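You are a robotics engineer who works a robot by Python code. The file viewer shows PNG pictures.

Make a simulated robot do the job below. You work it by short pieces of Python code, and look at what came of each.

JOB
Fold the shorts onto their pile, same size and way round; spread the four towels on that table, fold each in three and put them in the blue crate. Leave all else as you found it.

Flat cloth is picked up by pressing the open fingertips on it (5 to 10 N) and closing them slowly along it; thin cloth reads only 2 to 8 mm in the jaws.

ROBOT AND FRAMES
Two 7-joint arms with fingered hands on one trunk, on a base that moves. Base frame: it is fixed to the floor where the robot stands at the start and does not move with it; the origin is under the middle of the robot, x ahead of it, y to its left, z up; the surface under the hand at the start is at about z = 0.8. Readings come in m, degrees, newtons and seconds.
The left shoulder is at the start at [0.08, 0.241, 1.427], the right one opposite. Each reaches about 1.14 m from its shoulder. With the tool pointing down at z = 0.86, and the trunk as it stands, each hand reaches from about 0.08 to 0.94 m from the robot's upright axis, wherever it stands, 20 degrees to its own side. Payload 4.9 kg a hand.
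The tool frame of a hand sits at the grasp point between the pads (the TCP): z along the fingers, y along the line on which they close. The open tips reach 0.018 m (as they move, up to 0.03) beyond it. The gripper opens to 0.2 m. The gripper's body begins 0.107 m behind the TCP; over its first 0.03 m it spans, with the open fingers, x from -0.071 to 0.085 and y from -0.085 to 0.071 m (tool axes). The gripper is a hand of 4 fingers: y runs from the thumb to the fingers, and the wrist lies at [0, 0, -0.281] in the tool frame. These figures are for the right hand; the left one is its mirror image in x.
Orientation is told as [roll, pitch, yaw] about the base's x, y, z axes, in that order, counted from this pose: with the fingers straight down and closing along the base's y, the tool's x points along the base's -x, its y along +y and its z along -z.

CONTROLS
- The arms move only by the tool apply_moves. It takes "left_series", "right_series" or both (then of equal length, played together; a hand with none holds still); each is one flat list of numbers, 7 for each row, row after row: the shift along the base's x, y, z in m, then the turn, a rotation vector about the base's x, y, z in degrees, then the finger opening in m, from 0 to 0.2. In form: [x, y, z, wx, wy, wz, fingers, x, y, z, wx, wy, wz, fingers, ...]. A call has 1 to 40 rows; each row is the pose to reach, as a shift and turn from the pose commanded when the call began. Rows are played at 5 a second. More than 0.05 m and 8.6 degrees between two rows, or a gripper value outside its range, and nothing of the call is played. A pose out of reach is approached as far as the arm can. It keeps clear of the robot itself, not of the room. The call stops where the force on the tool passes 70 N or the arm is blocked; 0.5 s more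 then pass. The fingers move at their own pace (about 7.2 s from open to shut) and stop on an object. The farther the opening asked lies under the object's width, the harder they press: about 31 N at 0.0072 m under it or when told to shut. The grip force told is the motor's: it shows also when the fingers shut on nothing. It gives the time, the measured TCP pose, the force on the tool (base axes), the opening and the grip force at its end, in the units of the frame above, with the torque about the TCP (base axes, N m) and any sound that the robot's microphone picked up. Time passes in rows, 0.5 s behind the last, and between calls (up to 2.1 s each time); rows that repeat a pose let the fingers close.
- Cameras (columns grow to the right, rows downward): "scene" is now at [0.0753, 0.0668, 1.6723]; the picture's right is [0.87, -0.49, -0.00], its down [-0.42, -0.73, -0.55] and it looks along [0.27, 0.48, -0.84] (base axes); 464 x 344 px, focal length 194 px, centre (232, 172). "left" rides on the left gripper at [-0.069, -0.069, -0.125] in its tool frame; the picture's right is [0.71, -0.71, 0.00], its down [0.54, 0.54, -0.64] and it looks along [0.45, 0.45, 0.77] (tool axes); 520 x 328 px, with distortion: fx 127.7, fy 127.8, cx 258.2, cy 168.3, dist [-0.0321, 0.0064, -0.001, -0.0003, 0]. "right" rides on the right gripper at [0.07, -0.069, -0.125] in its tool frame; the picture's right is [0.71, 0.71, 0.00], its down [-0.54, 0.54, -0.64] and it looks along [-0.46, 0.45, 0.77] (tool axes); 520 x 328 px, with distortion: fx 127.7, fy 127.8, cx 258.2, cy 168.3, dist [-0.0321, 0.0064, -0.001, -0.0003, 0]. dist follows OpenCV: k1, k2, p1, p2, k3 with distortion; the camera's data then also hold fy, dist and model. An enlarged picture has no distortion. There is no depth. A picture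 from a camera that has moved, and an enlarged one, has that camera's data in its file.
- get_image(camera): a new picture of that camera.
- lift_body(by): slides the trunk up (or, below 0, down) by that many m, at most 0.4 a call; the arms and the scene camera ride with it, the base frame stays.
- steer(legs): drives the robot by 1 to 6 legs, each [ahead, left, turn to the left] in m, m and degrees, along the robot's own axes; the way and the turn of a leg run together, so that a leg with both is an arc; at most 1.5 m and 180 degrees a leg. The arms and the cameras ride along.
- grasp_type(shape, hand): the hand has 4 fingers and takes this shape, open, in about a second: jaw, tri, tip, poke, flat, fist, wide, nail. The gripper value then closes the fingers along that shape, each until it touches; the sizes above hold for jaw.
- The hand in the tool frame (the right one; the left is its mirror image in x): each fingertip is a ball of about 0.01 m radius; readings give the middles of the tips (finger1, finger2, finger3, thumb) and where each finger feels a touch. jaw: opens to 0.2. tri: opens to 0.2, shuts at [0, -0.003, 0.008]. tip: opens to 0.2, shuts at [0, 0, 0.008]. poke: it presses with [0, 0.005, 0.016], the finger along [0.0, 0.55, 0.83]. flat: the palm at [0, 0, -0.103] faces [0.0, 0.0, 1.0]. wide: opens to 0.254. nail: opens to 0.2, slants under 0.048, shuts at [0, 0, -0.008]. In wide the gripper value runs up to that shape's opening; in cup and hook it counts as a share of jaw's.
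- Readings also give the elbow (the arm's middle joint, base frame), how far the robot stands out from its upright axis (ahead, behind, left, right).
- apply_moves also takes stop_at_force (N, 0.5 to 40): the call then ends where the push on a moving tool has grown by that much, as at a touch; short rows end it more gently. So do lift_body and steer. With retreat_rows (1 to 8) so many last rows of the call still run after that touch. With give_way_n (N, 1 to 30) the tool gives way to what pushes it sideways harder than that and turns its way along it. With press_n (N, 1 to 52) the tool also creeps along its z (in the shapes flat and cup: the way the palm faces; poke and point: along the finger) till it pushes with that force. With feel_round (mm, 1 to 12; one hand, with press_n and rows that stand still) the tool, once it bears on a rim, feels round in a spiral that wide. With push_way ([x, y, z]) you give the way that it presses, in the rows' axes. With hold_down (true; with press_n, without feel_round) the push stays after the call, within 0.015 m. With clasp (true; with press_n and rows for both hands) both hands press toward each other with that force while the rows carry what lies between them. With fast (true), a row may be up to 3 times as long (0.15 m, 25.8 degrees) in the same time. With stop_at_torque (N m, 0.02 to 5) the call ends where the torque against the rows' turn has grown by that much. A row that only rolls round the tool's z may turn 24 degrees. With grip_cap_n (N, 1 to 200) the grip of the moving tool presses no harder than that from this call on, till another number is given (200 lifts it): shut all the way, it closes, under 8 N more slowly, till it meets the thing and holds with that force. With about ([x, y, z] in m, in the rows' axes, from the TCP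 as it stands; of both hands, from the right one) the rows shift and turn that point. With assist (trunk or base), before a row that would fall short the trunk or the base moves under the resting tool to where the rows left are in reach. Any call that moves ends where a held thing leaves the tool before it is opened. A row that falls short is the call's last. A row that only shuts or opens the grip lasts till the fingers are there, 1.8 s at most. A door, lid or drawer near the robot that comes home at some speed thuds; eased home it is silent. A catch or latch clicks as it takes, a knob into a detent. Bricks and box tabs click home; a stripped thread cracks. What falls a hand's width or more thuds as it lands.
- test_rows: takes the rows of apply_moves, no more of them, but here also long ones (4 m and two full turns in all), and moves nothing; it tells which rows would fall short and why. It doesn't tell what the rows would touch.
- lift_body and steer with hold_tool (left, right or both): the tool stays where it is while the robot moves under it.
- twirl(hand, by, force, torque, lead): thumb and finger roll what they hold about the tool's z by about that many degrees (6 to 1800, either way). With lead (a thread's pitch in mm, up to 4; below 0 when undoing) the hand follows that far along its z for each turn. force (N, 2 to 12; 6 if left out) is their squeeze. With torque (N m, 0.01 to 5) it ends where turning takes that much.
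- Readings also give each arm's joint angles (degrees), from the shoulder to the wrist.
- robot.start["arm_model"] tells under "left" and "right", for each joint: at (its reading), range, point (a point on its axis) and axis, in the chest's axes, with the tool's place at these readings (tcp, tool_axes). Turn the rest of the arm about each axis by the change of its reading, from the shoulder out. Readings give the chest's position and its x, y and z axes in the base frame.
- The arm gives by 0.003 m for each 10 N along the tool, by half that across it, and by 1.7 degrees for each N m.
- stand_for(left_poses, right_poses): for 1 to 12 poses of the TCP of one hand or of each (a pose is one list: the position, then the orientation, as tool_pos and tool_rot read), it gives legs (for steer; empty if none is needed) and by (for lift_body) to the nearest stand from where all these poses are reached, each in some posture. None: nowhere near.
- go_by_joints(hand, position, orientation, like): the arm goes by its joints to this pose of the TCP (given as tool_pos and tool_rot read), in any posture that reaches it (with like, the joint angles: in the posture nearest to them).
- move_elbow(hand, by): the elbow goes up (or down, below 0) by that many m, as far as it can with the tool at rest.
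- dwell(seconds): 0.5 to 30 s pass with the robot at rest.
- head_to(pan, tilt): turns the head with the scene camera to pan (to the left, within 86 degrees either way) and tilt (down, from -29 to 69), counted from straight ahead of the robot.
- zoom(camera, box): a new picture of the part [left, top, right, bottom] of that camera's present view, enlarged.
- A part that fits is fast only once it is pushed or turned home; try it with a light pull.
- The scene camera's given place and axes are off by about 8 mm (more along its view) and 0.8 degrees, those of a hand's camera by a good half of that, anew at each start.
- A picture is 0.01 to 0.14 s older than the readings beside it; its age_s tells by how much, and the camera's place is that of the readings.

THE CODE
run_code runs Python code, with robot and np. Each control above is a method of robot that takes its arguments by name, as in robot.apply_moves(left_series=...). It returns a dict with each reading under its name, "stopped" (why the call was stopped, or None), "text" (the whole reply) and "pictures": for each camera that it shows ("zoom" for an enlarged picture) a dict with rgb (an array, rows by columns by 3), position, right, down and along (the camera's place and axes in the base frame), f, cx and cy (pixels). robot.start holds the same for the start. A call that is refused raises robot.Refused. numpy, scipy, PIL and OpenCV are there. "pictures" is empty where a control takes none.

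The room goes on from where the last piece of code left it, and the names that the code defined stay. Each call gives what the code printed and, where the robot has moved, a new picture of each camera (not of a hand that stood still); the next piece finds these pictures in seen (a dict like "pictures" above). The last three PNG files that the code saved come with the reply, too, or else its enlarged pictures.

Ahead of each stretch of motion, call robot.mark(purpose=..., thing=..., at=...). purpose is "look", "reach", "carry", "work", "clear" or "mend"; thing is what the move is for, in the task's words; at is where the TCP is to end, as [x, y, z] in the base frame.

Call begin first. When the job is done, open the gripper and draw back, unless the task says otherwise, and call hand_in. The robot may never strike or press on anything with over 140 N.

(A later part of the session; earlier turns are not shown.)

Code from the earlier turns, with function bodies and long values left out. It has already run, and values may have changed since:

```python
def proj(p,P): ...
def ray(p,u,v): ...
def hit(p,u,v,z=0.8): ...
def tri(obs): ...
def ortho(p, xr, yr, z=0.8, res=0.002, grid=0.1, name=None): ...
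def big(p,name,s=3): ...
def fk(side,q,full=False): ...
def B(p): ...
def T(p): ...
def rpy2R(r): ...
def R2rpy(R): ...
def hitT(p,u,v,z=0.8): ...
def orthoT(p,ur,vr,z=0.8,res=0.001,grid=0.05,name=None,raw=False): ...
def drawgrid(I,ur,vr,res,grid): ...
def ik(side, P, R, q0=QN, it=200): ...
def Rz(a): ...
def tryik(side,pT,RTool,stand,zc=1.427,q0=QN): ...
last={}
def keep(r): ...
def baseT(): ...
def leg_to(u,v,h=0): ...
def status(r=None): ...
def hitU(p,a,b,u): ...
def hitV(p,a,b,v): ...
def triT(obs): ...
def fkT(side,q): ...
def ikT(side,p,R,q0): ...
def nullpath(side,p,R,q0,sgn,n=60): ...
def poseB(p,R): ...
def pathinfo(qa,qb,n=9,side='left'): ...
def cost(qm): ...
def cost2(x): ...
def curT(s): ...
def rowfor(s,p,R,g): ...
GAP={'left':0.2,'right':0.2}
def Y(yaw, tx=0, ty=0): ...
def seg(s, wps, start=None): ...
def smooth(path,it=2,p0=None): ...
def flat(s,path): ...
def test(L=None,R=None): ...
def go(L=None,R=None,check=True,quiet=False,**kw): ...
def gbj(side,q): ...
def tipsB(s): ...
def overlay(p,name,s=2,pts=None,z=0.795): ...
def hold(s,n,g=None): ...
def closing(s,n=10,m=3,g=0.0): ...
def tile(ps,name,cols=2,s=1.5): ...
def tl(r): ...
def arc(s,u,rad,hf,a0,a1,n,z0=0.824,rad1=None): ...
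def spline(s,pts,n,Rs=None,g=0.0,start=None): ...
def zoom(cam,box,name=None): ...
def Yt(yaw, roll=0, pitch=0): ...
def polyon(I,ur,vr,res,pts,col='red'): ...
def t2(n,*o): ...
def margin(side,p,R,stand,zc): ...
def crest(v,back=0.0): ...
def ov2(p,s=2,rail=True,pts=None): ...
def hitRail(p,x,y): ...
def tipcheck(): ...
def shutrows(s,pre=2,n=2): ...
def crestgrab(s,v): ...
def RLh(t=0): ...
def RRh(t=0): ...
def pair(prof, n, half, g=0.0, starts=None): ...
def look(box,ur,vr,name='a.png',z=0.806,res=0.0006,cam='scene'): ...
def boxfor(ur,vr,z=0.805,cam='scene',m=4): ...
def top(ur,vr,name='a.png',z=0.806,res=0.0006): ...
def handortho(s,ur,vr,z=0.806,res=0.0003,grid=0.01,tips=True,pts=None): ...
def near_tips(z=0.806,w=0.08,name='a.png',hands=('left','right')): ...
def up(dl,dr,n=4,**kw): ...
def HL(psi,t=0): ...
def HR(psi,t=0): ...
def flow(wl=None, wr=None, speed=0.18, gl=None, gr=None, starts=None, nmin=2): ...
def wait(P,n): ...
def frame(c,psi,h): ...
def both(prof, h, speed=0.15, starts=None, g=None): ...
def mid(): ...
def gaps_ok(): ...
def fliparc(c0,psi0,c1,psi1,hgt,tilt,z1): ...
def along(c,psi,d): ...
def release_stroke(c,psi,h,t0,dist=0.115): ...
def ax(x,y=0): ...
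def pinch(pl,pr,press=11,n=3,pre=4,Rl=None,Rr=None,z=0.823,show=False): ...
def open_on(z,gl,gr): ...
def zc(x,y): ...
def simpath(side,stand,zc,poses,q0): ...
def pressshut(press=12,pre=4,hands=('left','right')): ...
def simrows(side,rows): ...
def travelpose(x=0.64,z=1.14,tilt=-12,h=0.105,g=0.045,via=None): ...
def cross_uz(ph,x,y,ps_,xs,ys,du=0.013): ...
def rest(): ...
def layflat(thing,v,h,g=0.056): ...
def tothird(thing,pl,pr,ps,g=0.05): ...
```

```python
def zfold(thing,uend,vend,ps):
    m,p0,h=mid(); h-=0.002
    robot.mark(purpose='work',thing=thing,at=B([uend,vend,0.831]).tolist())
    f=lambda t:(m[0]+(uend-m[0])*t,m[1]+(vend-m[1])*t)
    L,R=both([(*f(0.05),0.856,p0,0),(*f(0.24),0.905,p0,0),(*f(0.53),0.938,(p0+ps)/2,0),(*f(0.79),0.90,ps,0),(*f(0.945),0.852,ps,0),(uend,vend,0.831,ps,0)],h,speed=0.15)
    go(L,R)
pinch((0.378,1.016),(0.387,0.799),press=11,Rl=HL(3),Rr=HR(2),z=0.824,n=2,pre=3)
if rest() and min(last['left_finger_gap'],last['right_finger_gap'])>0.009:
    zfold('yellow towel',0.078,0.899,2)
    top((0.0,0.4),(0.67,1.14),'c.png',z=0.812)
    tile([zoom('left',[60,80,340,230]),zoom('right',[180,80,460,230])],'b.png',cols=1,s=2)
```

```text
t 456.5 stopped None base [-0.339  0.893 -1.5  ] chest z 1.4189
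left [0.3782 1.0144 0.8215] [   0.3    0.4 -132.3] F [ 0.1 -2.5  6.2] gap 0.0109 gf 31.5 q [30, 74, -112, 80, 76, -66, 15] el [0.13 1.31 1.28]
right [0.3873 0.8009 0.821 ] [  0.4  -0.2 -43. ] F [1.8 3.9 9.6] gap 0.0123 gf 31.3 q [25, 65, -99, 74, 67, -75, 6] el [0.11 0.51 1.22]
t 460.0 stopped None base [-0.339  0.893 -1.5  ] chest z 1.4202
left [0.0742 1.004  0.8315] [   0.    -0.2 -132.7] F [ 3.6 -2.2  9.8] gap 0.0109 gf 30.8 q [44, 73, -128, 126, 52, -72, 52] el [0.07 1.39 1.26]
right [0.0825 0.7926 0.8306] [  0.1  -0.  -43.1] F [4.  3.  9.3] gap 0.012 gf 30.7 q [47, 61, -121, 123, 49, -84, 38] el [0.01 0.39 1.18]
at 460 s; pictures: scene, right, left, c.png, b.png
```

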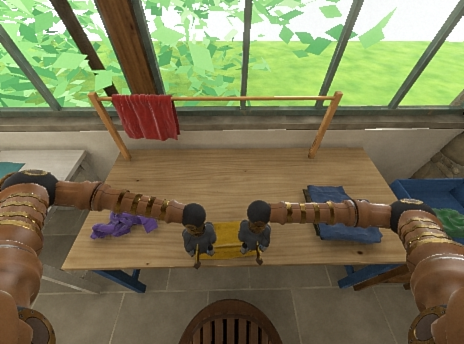

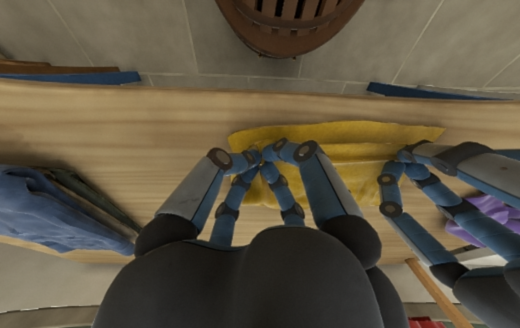

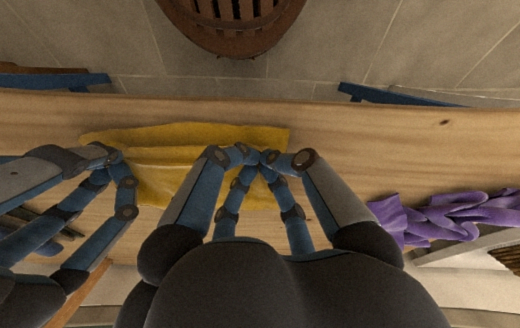

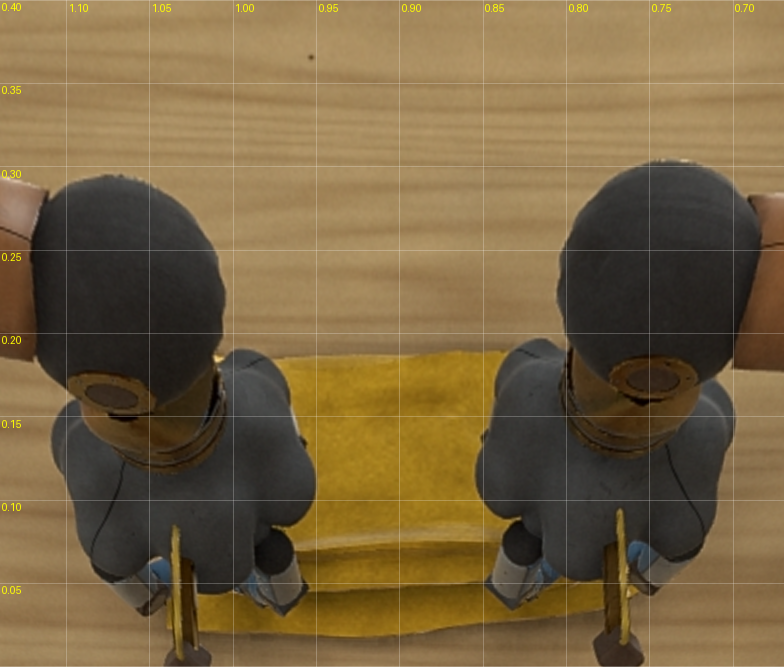

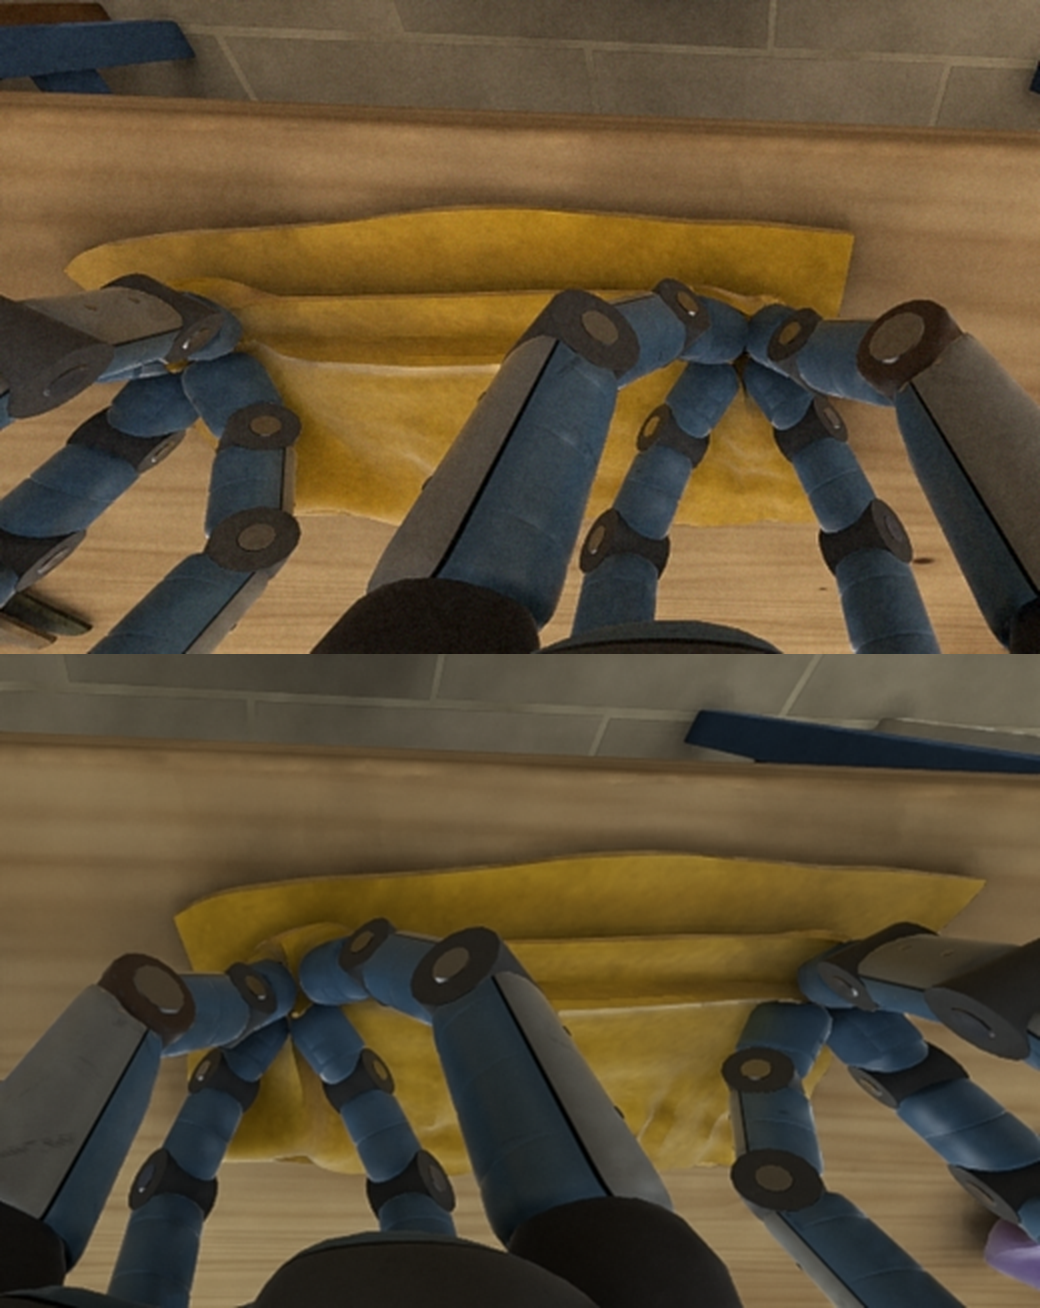

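```python
a,b=curT('left')[0],curT('right')[0]
L=seg('left',[(1,(a[0]-0.001,a[1]+0.001,0.834),None,0.054)]); R=seg('right',[(1,(b[0]-0.001,b[1]-0.001,0.834),None,0.054)])
go(L,R)
if min(last['left_finger_gap'],last['right_finger_gap'])<0.047: go(hold('left',1),hold('right',1))
robot.mark(purpose='reach',thing='yellow towel',at=B([0.16,0.90,0.83]).tolist())
L,R=flow([((0.078,1.005,0.87),HL(2)),((0.158,1.0,0.876),HL(1))],[((0.085,0.792,0.87),HR(2)),((0.162,0.80,0.876),HR(1))],speed=0.16,gl=0.054,gr=0.054)
go(L,R)
near_tips(z=0.814,w=0.13,name='a.png')
top((0.0,0.4),(0.67,1.14),'c.png',z=0.812)
```

```text
t 461.4 stopped None base [-0.34   0.893 -1.5  ] chest z 1.4198
left [0.073  1.0058 0.8303] [  -0.3   -0.3 -132.8] F [ 0.4 -0.4  0.2] gap 0.0493 gf 11.8 q [44, 73, -128, 126, 52, -72, 52] el [0.07 1.39 1.26]
right [0.0805 0.7912 0.8306] [ -0.1   0.1 -43. ] F [-1.3  1.   0.7] gap 0.0563 gf 0.1 q [47, 61, -121, 123, 49, -84, 38] el [0.01 0.39 1.18]
STOPPED stopped in row 4 (left hand): the held thing left the tool; the commanded pose is now the measured one
t 462.7 stopped stopped in row 4 (left hand): the held thing left the tool; the commanded pose is now the measured one base [-0.339  0.893 -1.5  ] chest z 1.4189
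left [0.1039 1.0029 0.873 ] [-0.000e+00 -1.000e-01 -1.332e+02] F [-1.5  0.2  0.8] gap 0.0538 gf 0.1 q [44, 76, -123, 127, 58, -74, 50] el [0.08 1.39 1.29]
right [0.1094 0.7945 0.8727] [ -0.2   0.2 -43.5] F [-0.3 -1.   0. ] gap 0.0546 gf 0.0 q [46, 63, -114, 124, 54, -87, 37] el [0.03 0.39 1.2 ]
at 463 s; pictures: scene, right, left, a.png, c.png
```

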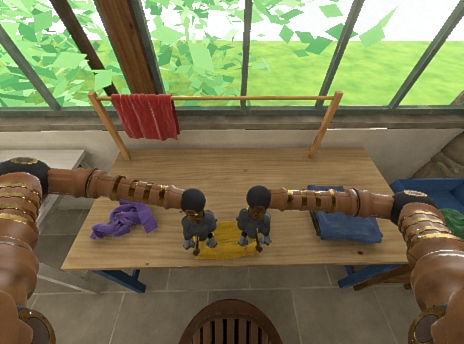

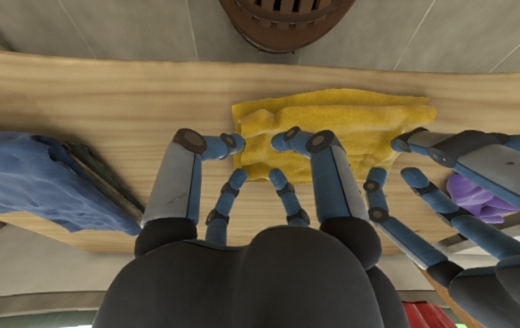

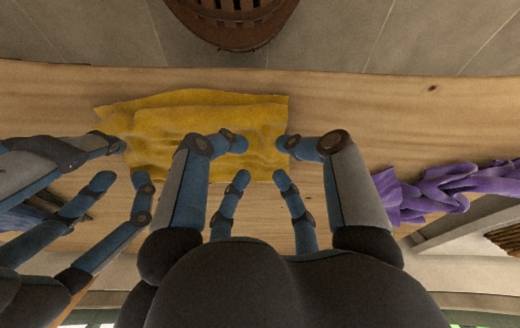

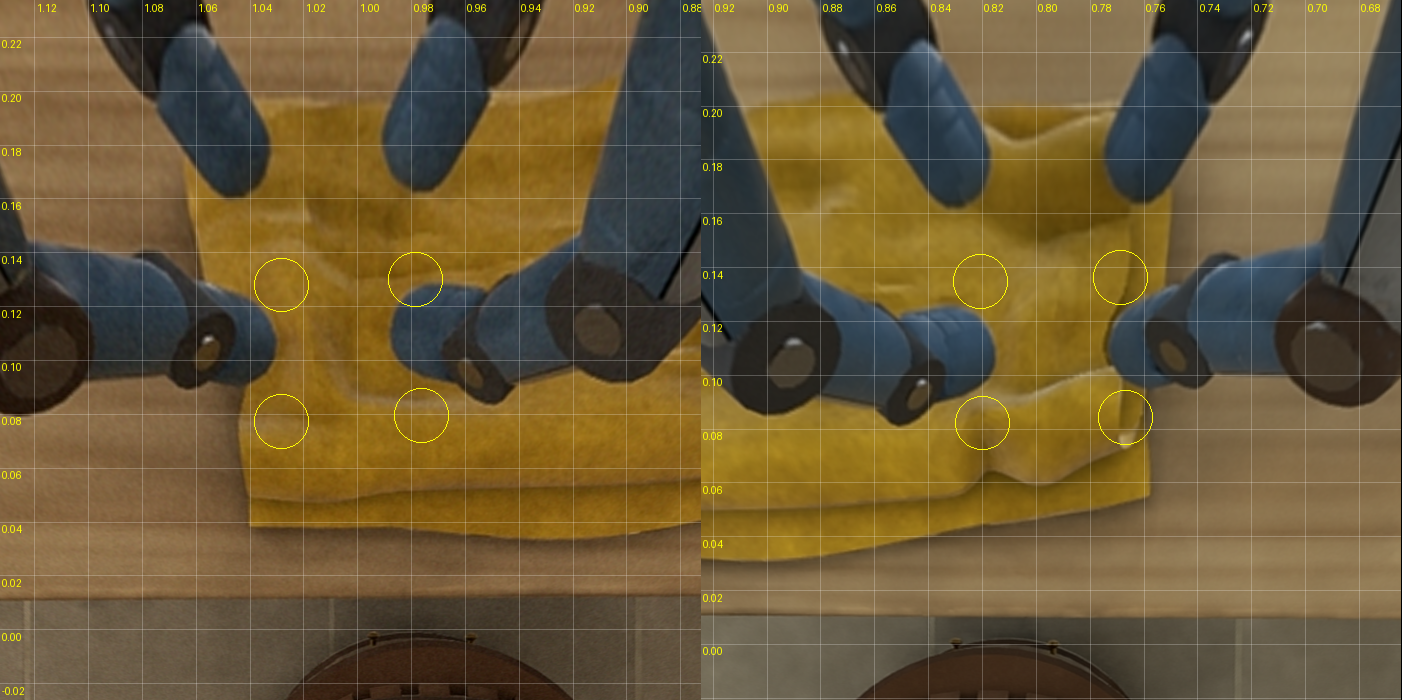

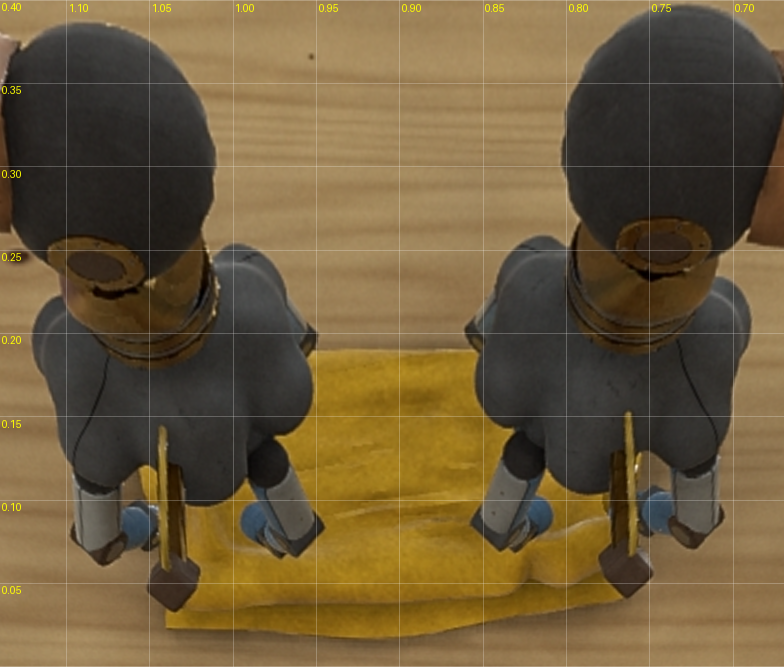

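```python
GAP['left']=GAP['right']=0.054
robot.mark(purpose='reach',thing='yellow towel',at=B([0.16,0.905,0.83]).tolist())
L,R=flow([((0.145,1.005,0.872),HL(0)),((0.158,1.006,0.852),HL(0))],[((0.148,0.803,0.872),HR(0)),((0.161,0.806,0.852),HR(0))],speed=0.14,gl=0.054,gr=0.054)
go(L,R,quiet=True)
near_tips(z=0.816,w=0.08,name='a.png')
```

```text
at 464 s; pictures: scene, right, left, a.png
```

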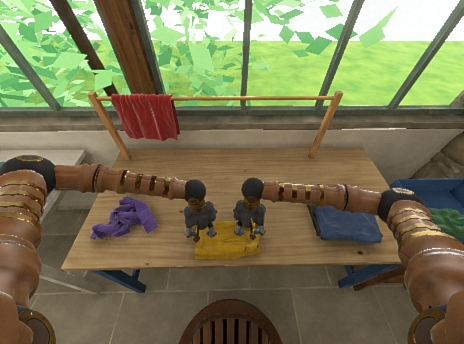

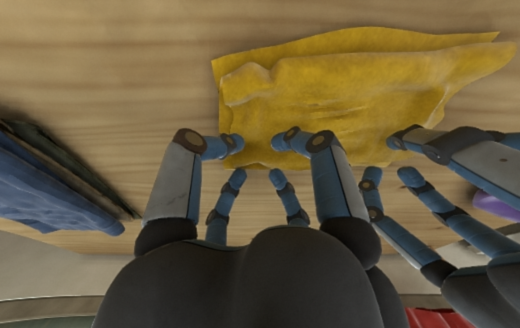

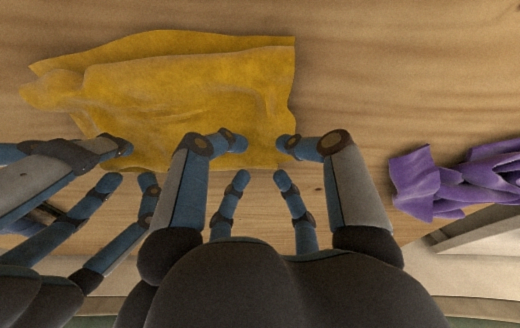

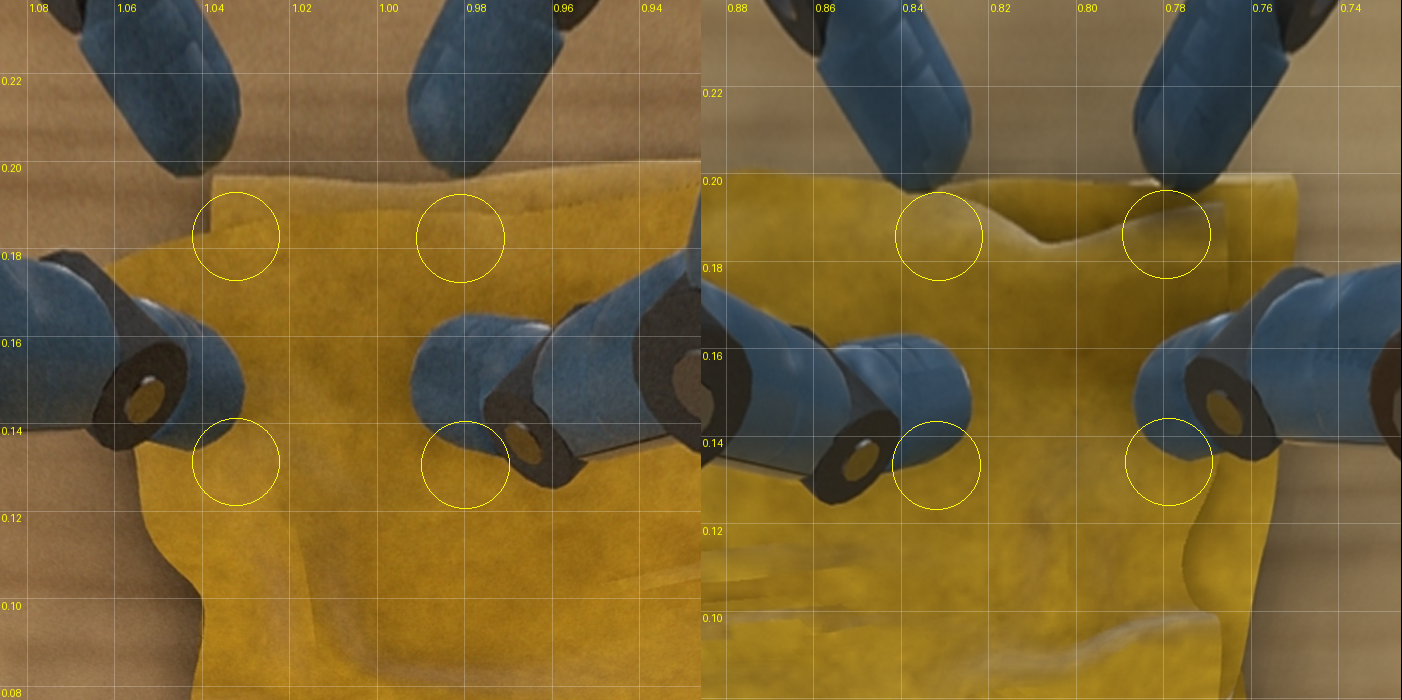

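```python
pinch((0.154,1.0),(0.157,0.803),press=12,Rl=HL(0),Rr=HR(0),z=0.832,n=2,pre=3)
if rest() and min(last['left_finger_gap'],last['right_finger_gap'])>0.012:
    m,ps,h=mid(); print(m,ps,h)
    robot.mark(purpose='carry',thing='yellow towel',at=B([0.245,0.89,1.09]).tolist())
    L,R=both([(0.148,m[1],0.89,0,0),(0.165,m[1],0.98,0,0),(0.245,0.89,1.09,0,0)],h-0.003,speed=0.17)
    go(L,R)
    z=zoom('scene',[160,140,300,250]); big(z,'b.png',2)
    tile([zoom('left',[20,10,330,200]),zoom('right',[190,10,480,200])],'a.png',cols=1,s=2)
```

```text
t 468.4 stopped None base [-0.339  0.893 -1.4  ] chest z 1.4196
left [0.1545 0.998  0.8292] [ 3.000e-01 -1.000e-01 -1.349e+02] F [ 0.4 -5.5  6.7] gap 0.0244 gf 31.2 q [41, 74, -123, 116, 59, -69, 42] el [0.09 1.38 1.28]
right [0.1564 0.8061 0.8285] [  0.3   0.2 -44.8] F [-1.7  5.1  5.1] gap 0.0204 gf 30.9 q [43, 60, -113, 113, 53, -83, 33] el [0.03 0.41 1.18]
[0.15545136 0.90203785 0.82885   ] 0.5911709541802378 0.09596052573845142
t 470.8 stopped None base [-0.339  0.893 -1.5  ] chest z 1.419
left [0.2451 0.9842 1.0874] [-4.000e-01 -1.000e-01 -1.354e+02] F [-0.8 -2.9 -0.3] gap 0.0238 gf 30.9 q [40, 92, -98, 117, 88, -82, 33] el [0.12 1.38 1.43]
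right [0.2458 0.7954 1.0875] [ -0.1   0.  -45.2] F [-0.7  4.6 -0.9] gap 0.0202 gf 30.5 q [37, 76, -86, 116, 78, -99, 31] el [0.1  0.41 1.31]
at 472 s; pictures: scene, right, left, b.png, a.png
```

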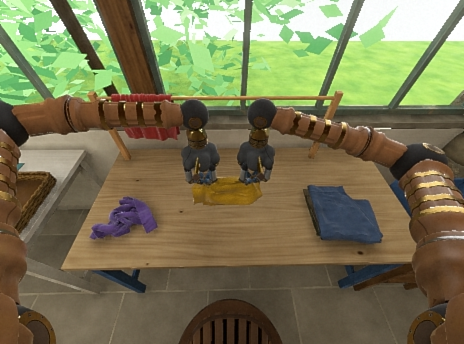

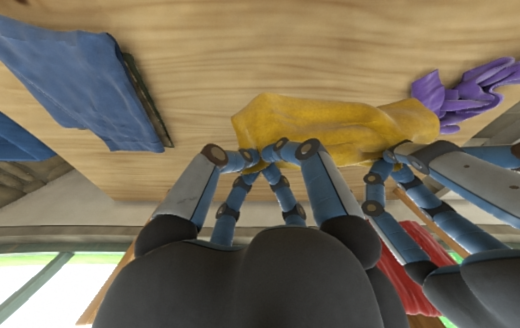

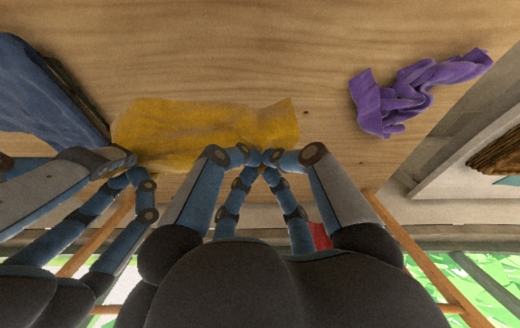

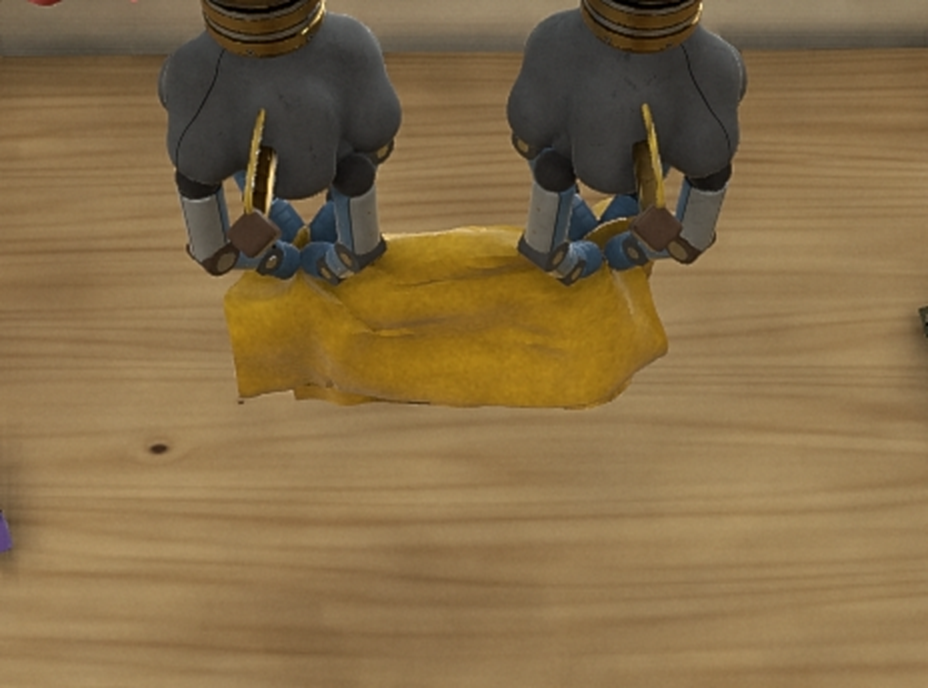

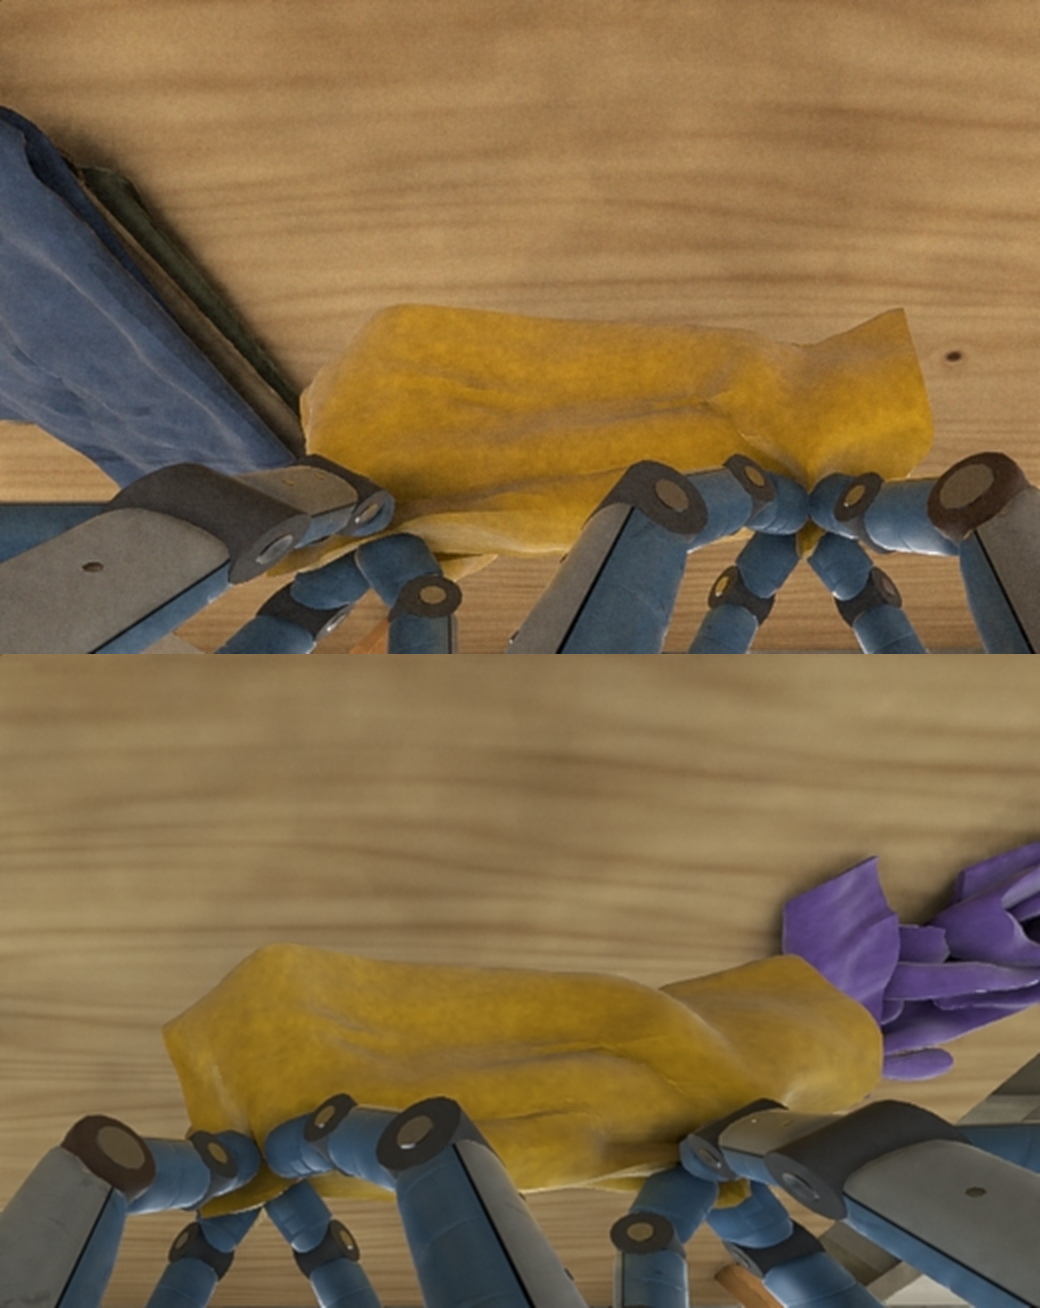

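```python
robot.mark(purpose='carry',thing='yellow towel',at=B([0.27,-0.24,0.755]).tolist())
status(robot.steer(legs=[leg_to(-0.338,0.24,-26)]))
CS=zoom('scene',[225,140,345,260]); big(CS,'a.png',2)
```

```text
t 476.1 stopped None base [ -0.33    0.243 -26.3  ] chest z 1.4191
left [0.2389 0.0812 1.088 ] [  -0.4    0.  -160.1] F [-1.  -3.4 -0.1] gap 0.0238 gf 31.2 q [40, 92, -98, 117, 88, -82, 33] el [0.29 0.49 1.43]
right [ 0.1607 -0.0908  1.0876] [ -0.1   0.  -69.9] F [2.  4.3 0. ] gap 0.0202 gf 31.1 q [37, 76, -86, 115, 78, -99, 30] el [-0.14 -0.38  1.31]
at 476 s; pictures: scene, right, left, a.png
```

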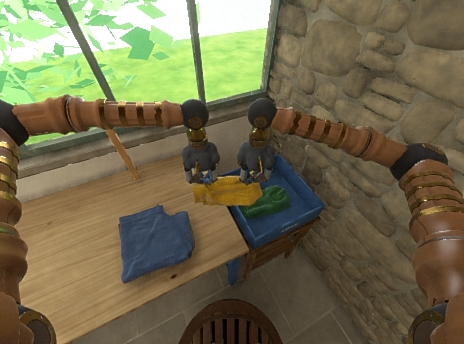

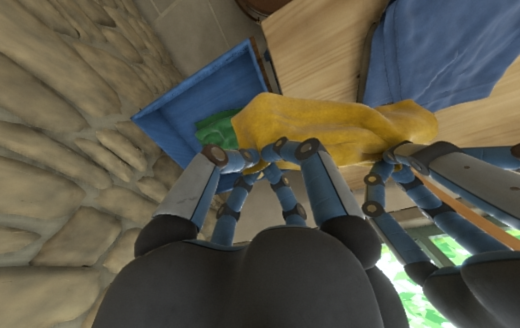

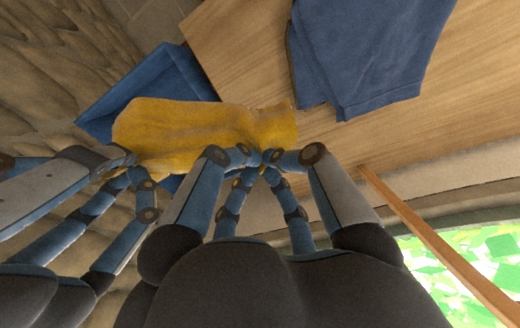

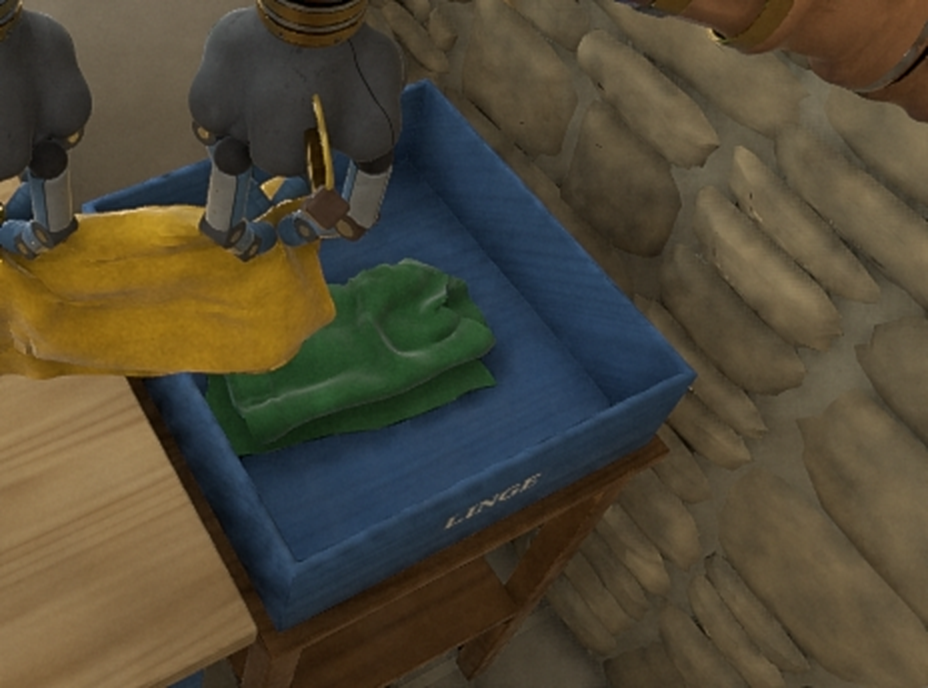

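```python
m,ps,h=mid(); h-=0.0015
L,R=both([(0.215,-0.125,1.078,-13,0),(0.19,-0.238,1.045,-1,0),(0.155,-0.243,0.945,0,0),(0.185,-0.243,0.89,0,0),(0.215,-0.243,0.85,0,0)],h,speed=0.16)
go(L,R)
CS=zoom('scene',[225,130,345,260]); CL=zoom('left',[60,15,420,230]); CRr=zoom('right',[100,15,460,230])
big(CS,'a.png',2); tile([CL,CRr],'b.png',cols=1,s=2)
```

```text
t 480.9 stopped None base [ -0.33    0.243 -26.3  ] chest z 1.4185
left [ 0.2145 -0.1507  0.8496] [-1.000e-01  0.000e+00 -1.351e+02] F [ 0.7 -1.8  0.9] gap 0.0235 gf 30.8 q [6, 74, -107, 74, 78, -70, 54] el [0.23 0.24 1.28]
right [ 0.215  -0.3358  0.8491] [  0.    0.1 -45.1] F [ 1.8  2.1 -0.7] gap 0.0202 gf 30.9 q [44, 66, -97, 78, 67, -79, -33] el [-0.19 -0.38  1.23]
at 481 s; pictures: scene, right, left, a.png, b.png
```

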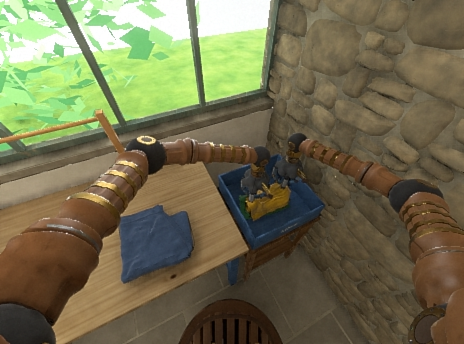

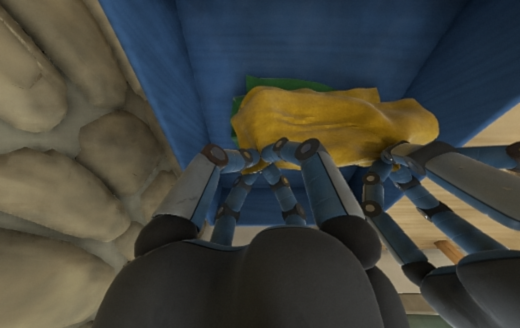

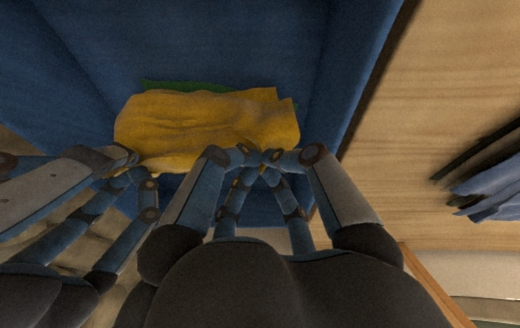

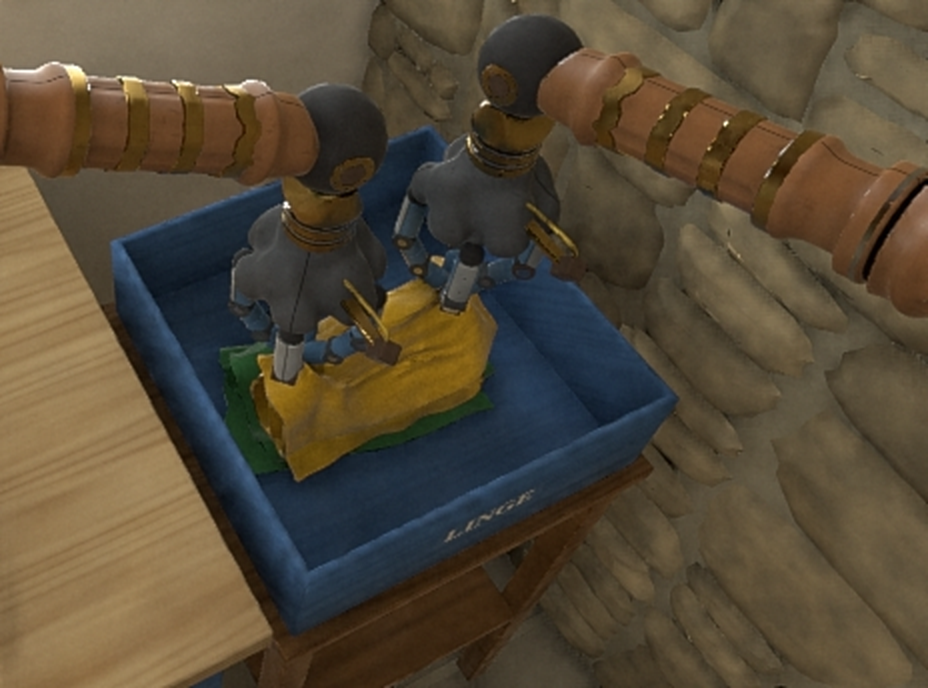

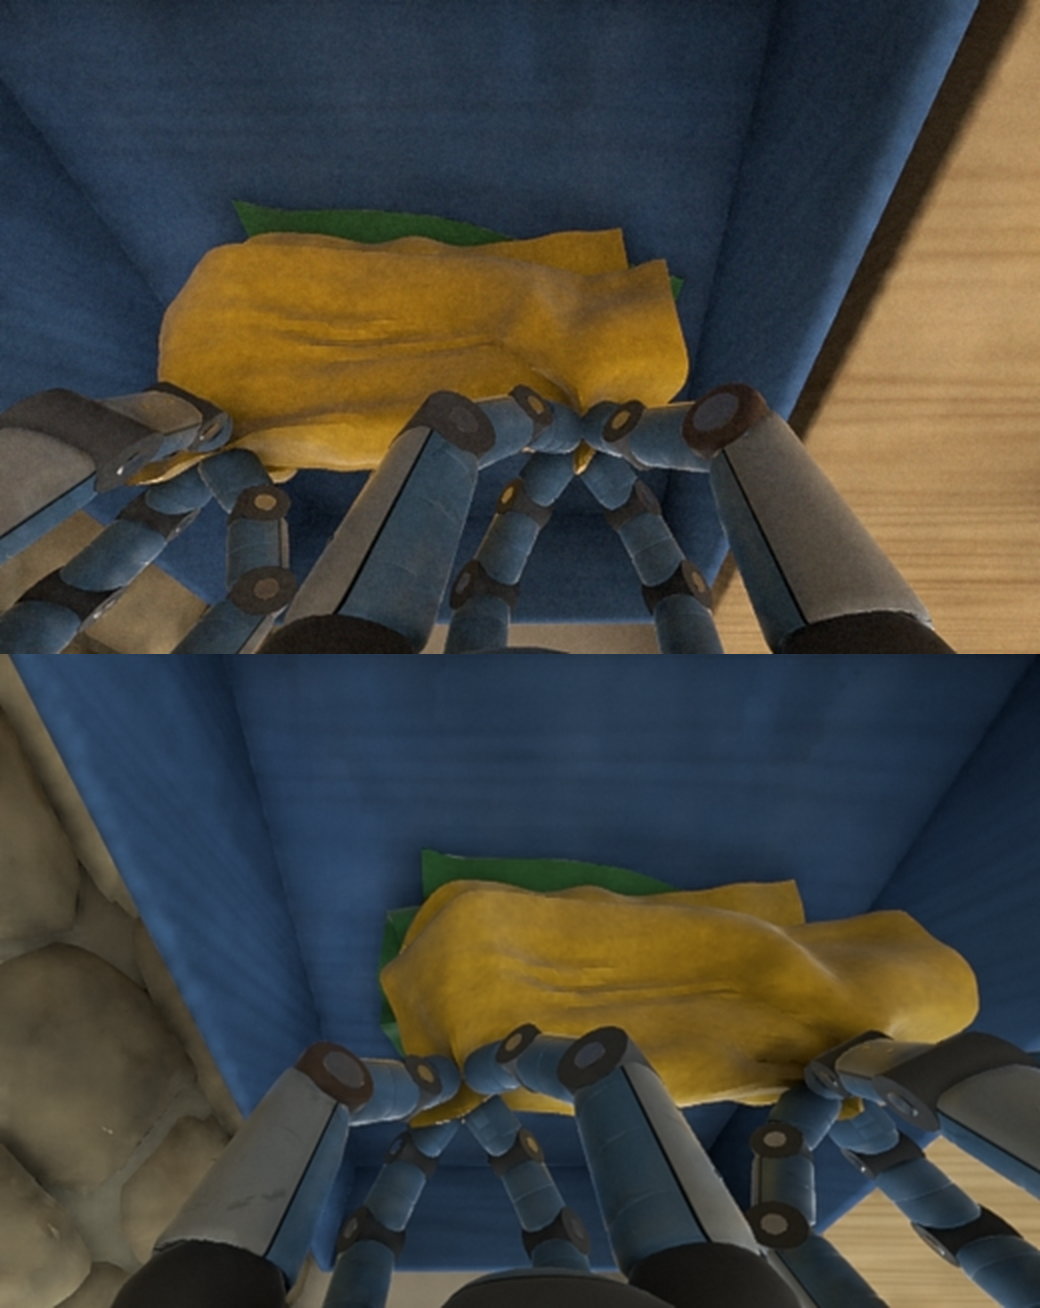

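```python
print('A left',triT([(CL,622/2,229/2),(CRr,795/2,(880-654)/2)]),'A mid',hitT(CRr,590/2,(886-654)/2,z=0.73).round(3),'A right',hitT(CRr,460/2,(880-654)/2,z=0.73).round(3))
L,R=both([(0.232,-0.243,0.812,0,0),(0.258,-0.243,0.778,0,0)],h,speed=0.12)
go(L,R)
CS=zoom('scene',[225,130,345,260]); CL=zoom('left',[60,5,420,230]); CRr=zoom('right',[100,5,460,230])
big(CS,'a.png',2); tile([CL,CRr],'b.png',cols=1,s=2)
```

```text
A left (array([ 0.1504, -0.1178,  0.705 ]), array([0.0013, 0.0013])) A mid [ 0.149 -0.257  0.73 ] A right [ 0.145 -0.333  0.73 ]
t 482.6 stopped None base [ -0.33    0.243 -26.3  ] chest z 1.4184
left [ 0.2584 -0.1496  0.778 ] [   0.     0.  -135.1] F [-0.5 -0.9  0.3] gap 0.0235 gf 31.1 q [2, 69, -107, 60, 79, -65, 44] el [0.21 0.22 1.25]
right [ 0.2578 -0.3355  0.7787] [  0.    0.1 -45.1] F [-0.7  3.3  0.9] gap 0.0202 gf 30.6 q [34, 62, -96, 61, 68, -72, -40] el [-0.14 -0.33  1.21]
at 483 s; pictures: scene, right, left, a.png, b.png
```

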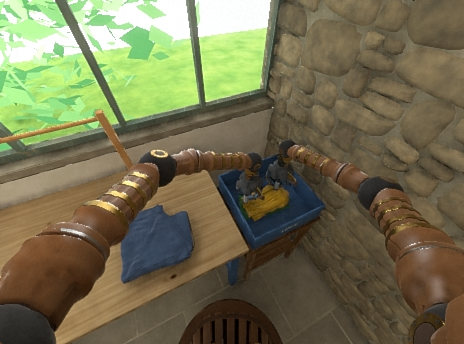

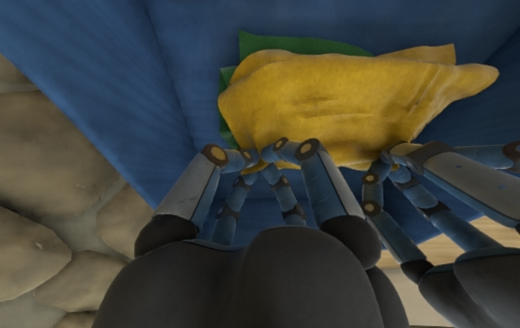

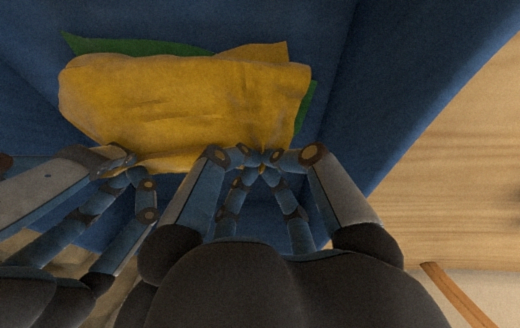

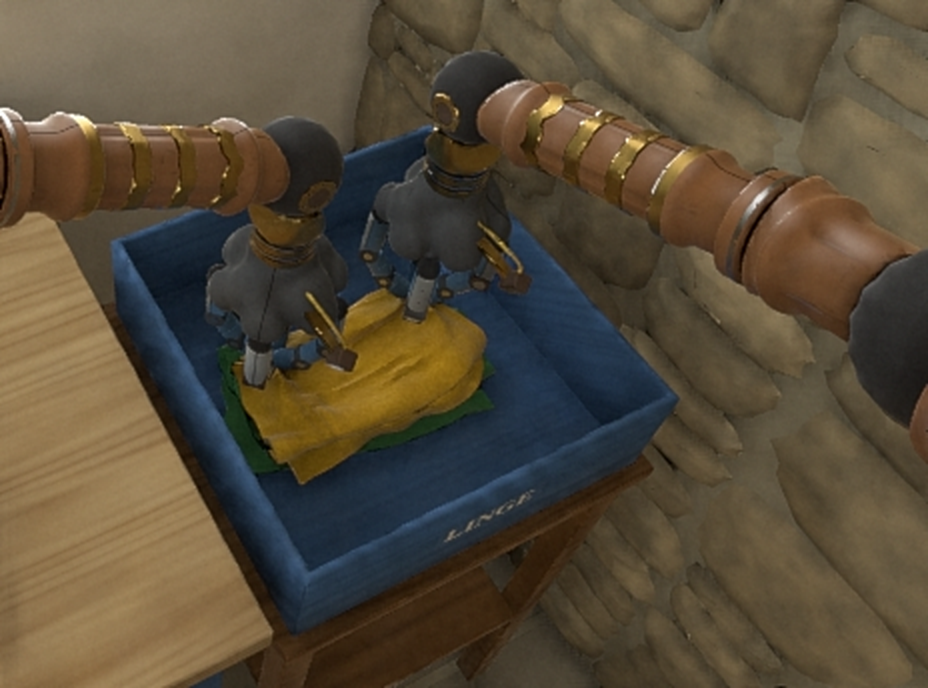

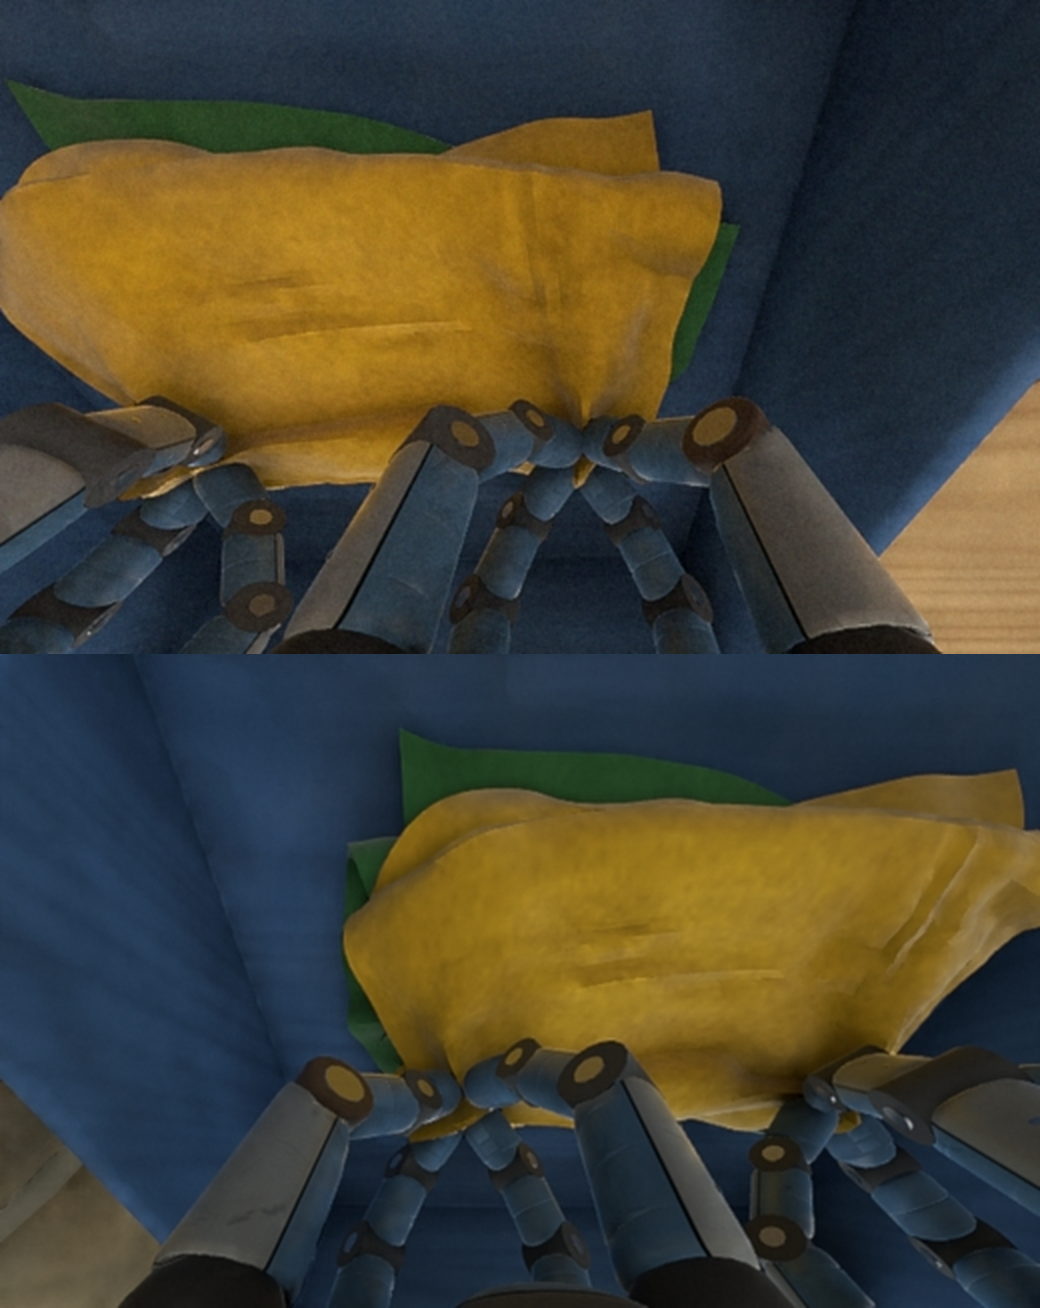

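```python
L,R=both([(0.266,-0.243,0.757,0,0)],h,speed=0.06)
go(L,R)
robot.mark(purpose='clear',thing='yellow towel',at=B([0.275,-0.24,0.92]).tolist())
go(seg('left',[(1,None,None,0.064)]),seg('right',[(1,None,None,0.064)]))
```

```text
t 483.8 stopped None base [ -0.33    0.243 -26.3  ] chest z 1.4185
left [ 0.2658 -0.151   0.7589] [   0.2   -0.2 -134.9] F [-0.1 -3.   2.3] gap 0.0235 gf 30.8 q [1, 67, -106, 55, 79, -64, 41] el [0.2  0.22 1.23]
right [ 0.2661 -0.3364  0.7588] [  0.1   0.1 -45.1] F [-0.1  2.1  5.7] gap 0.0202 gf 31.2 q [31, 61, -95, 55, 68, -70, -42] el [-0.12 -0.31  1.2 ]
t 486.7 stopped None base [ -0.33    0.243 -26.3  ] chest z 1.4184
left [ 0.2656 -0.1489  0.7581] [ 1.000e-01 -1.000e-01 -1.348e+02] F [ 0.1 -0.3 -1.1] gap 0.0468 gf 0.9 q [1, 67, -107, 56, 78, -64, 42] el [0.2  0.22 1.23]
right [ 0.2659 -0.3361  0.7596] [  0.    0.  -45.1] F [1.2 0.5 0.4] gap 0.0442 gf 1.8 q [32, 61, -95, 56, 67, -70, -42] el [-0.12 -0.31  1.2 ]
at 487 s; pictures: scene, right, left
```

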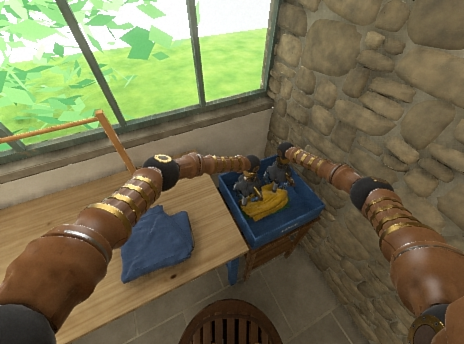

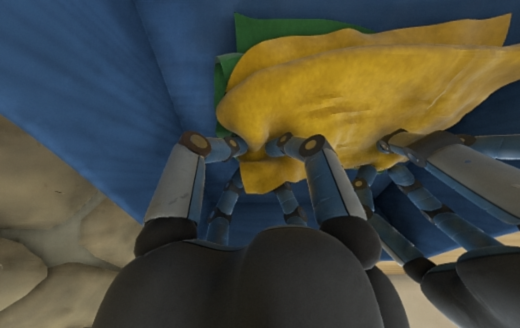

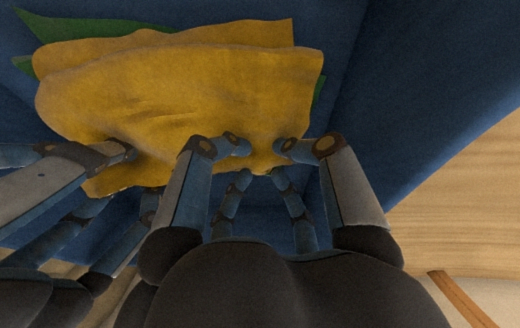

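```python
a,b=curT('left')[0],curT('right')[0]
L=seg('left',[(2,(a[0],a[1],0.756),None,0.066)]); R=seg('right',[(2,(b[0],b[1],0.756),None,0.066)])
go(L,R)
tile([zoom('left',[60,5,420,230]),zoom('right',[100,5,460,230])],'b.png',cols=1,s=2)
```

```text
t 488.2 stopped None base [ -0.33    0.243 -26.3  ] chest z 1.4184
left [ 0.2654 -0.1482  0.7558] [ 1.000e-01 -1.000e-01 -1.348e+02] F [ 0.5  1.1 -0.6] gap 0.0672 gf 0.1 q [1, 67, -107, 55, 78, -63, 42] el [0.2  0.22 1.23]
right [ 0.2655 -0.3365  0.7547] [  0.    0.  -45.1] F [ 2.2 -0.1  1.8] gap 0.0669 gf 0.1 q [31, 61, -95, 55, 67, -70, -42] el [-0.12 -0.31  1.2 ]
at 489 s; pictures: scene, right, left, b.png
```

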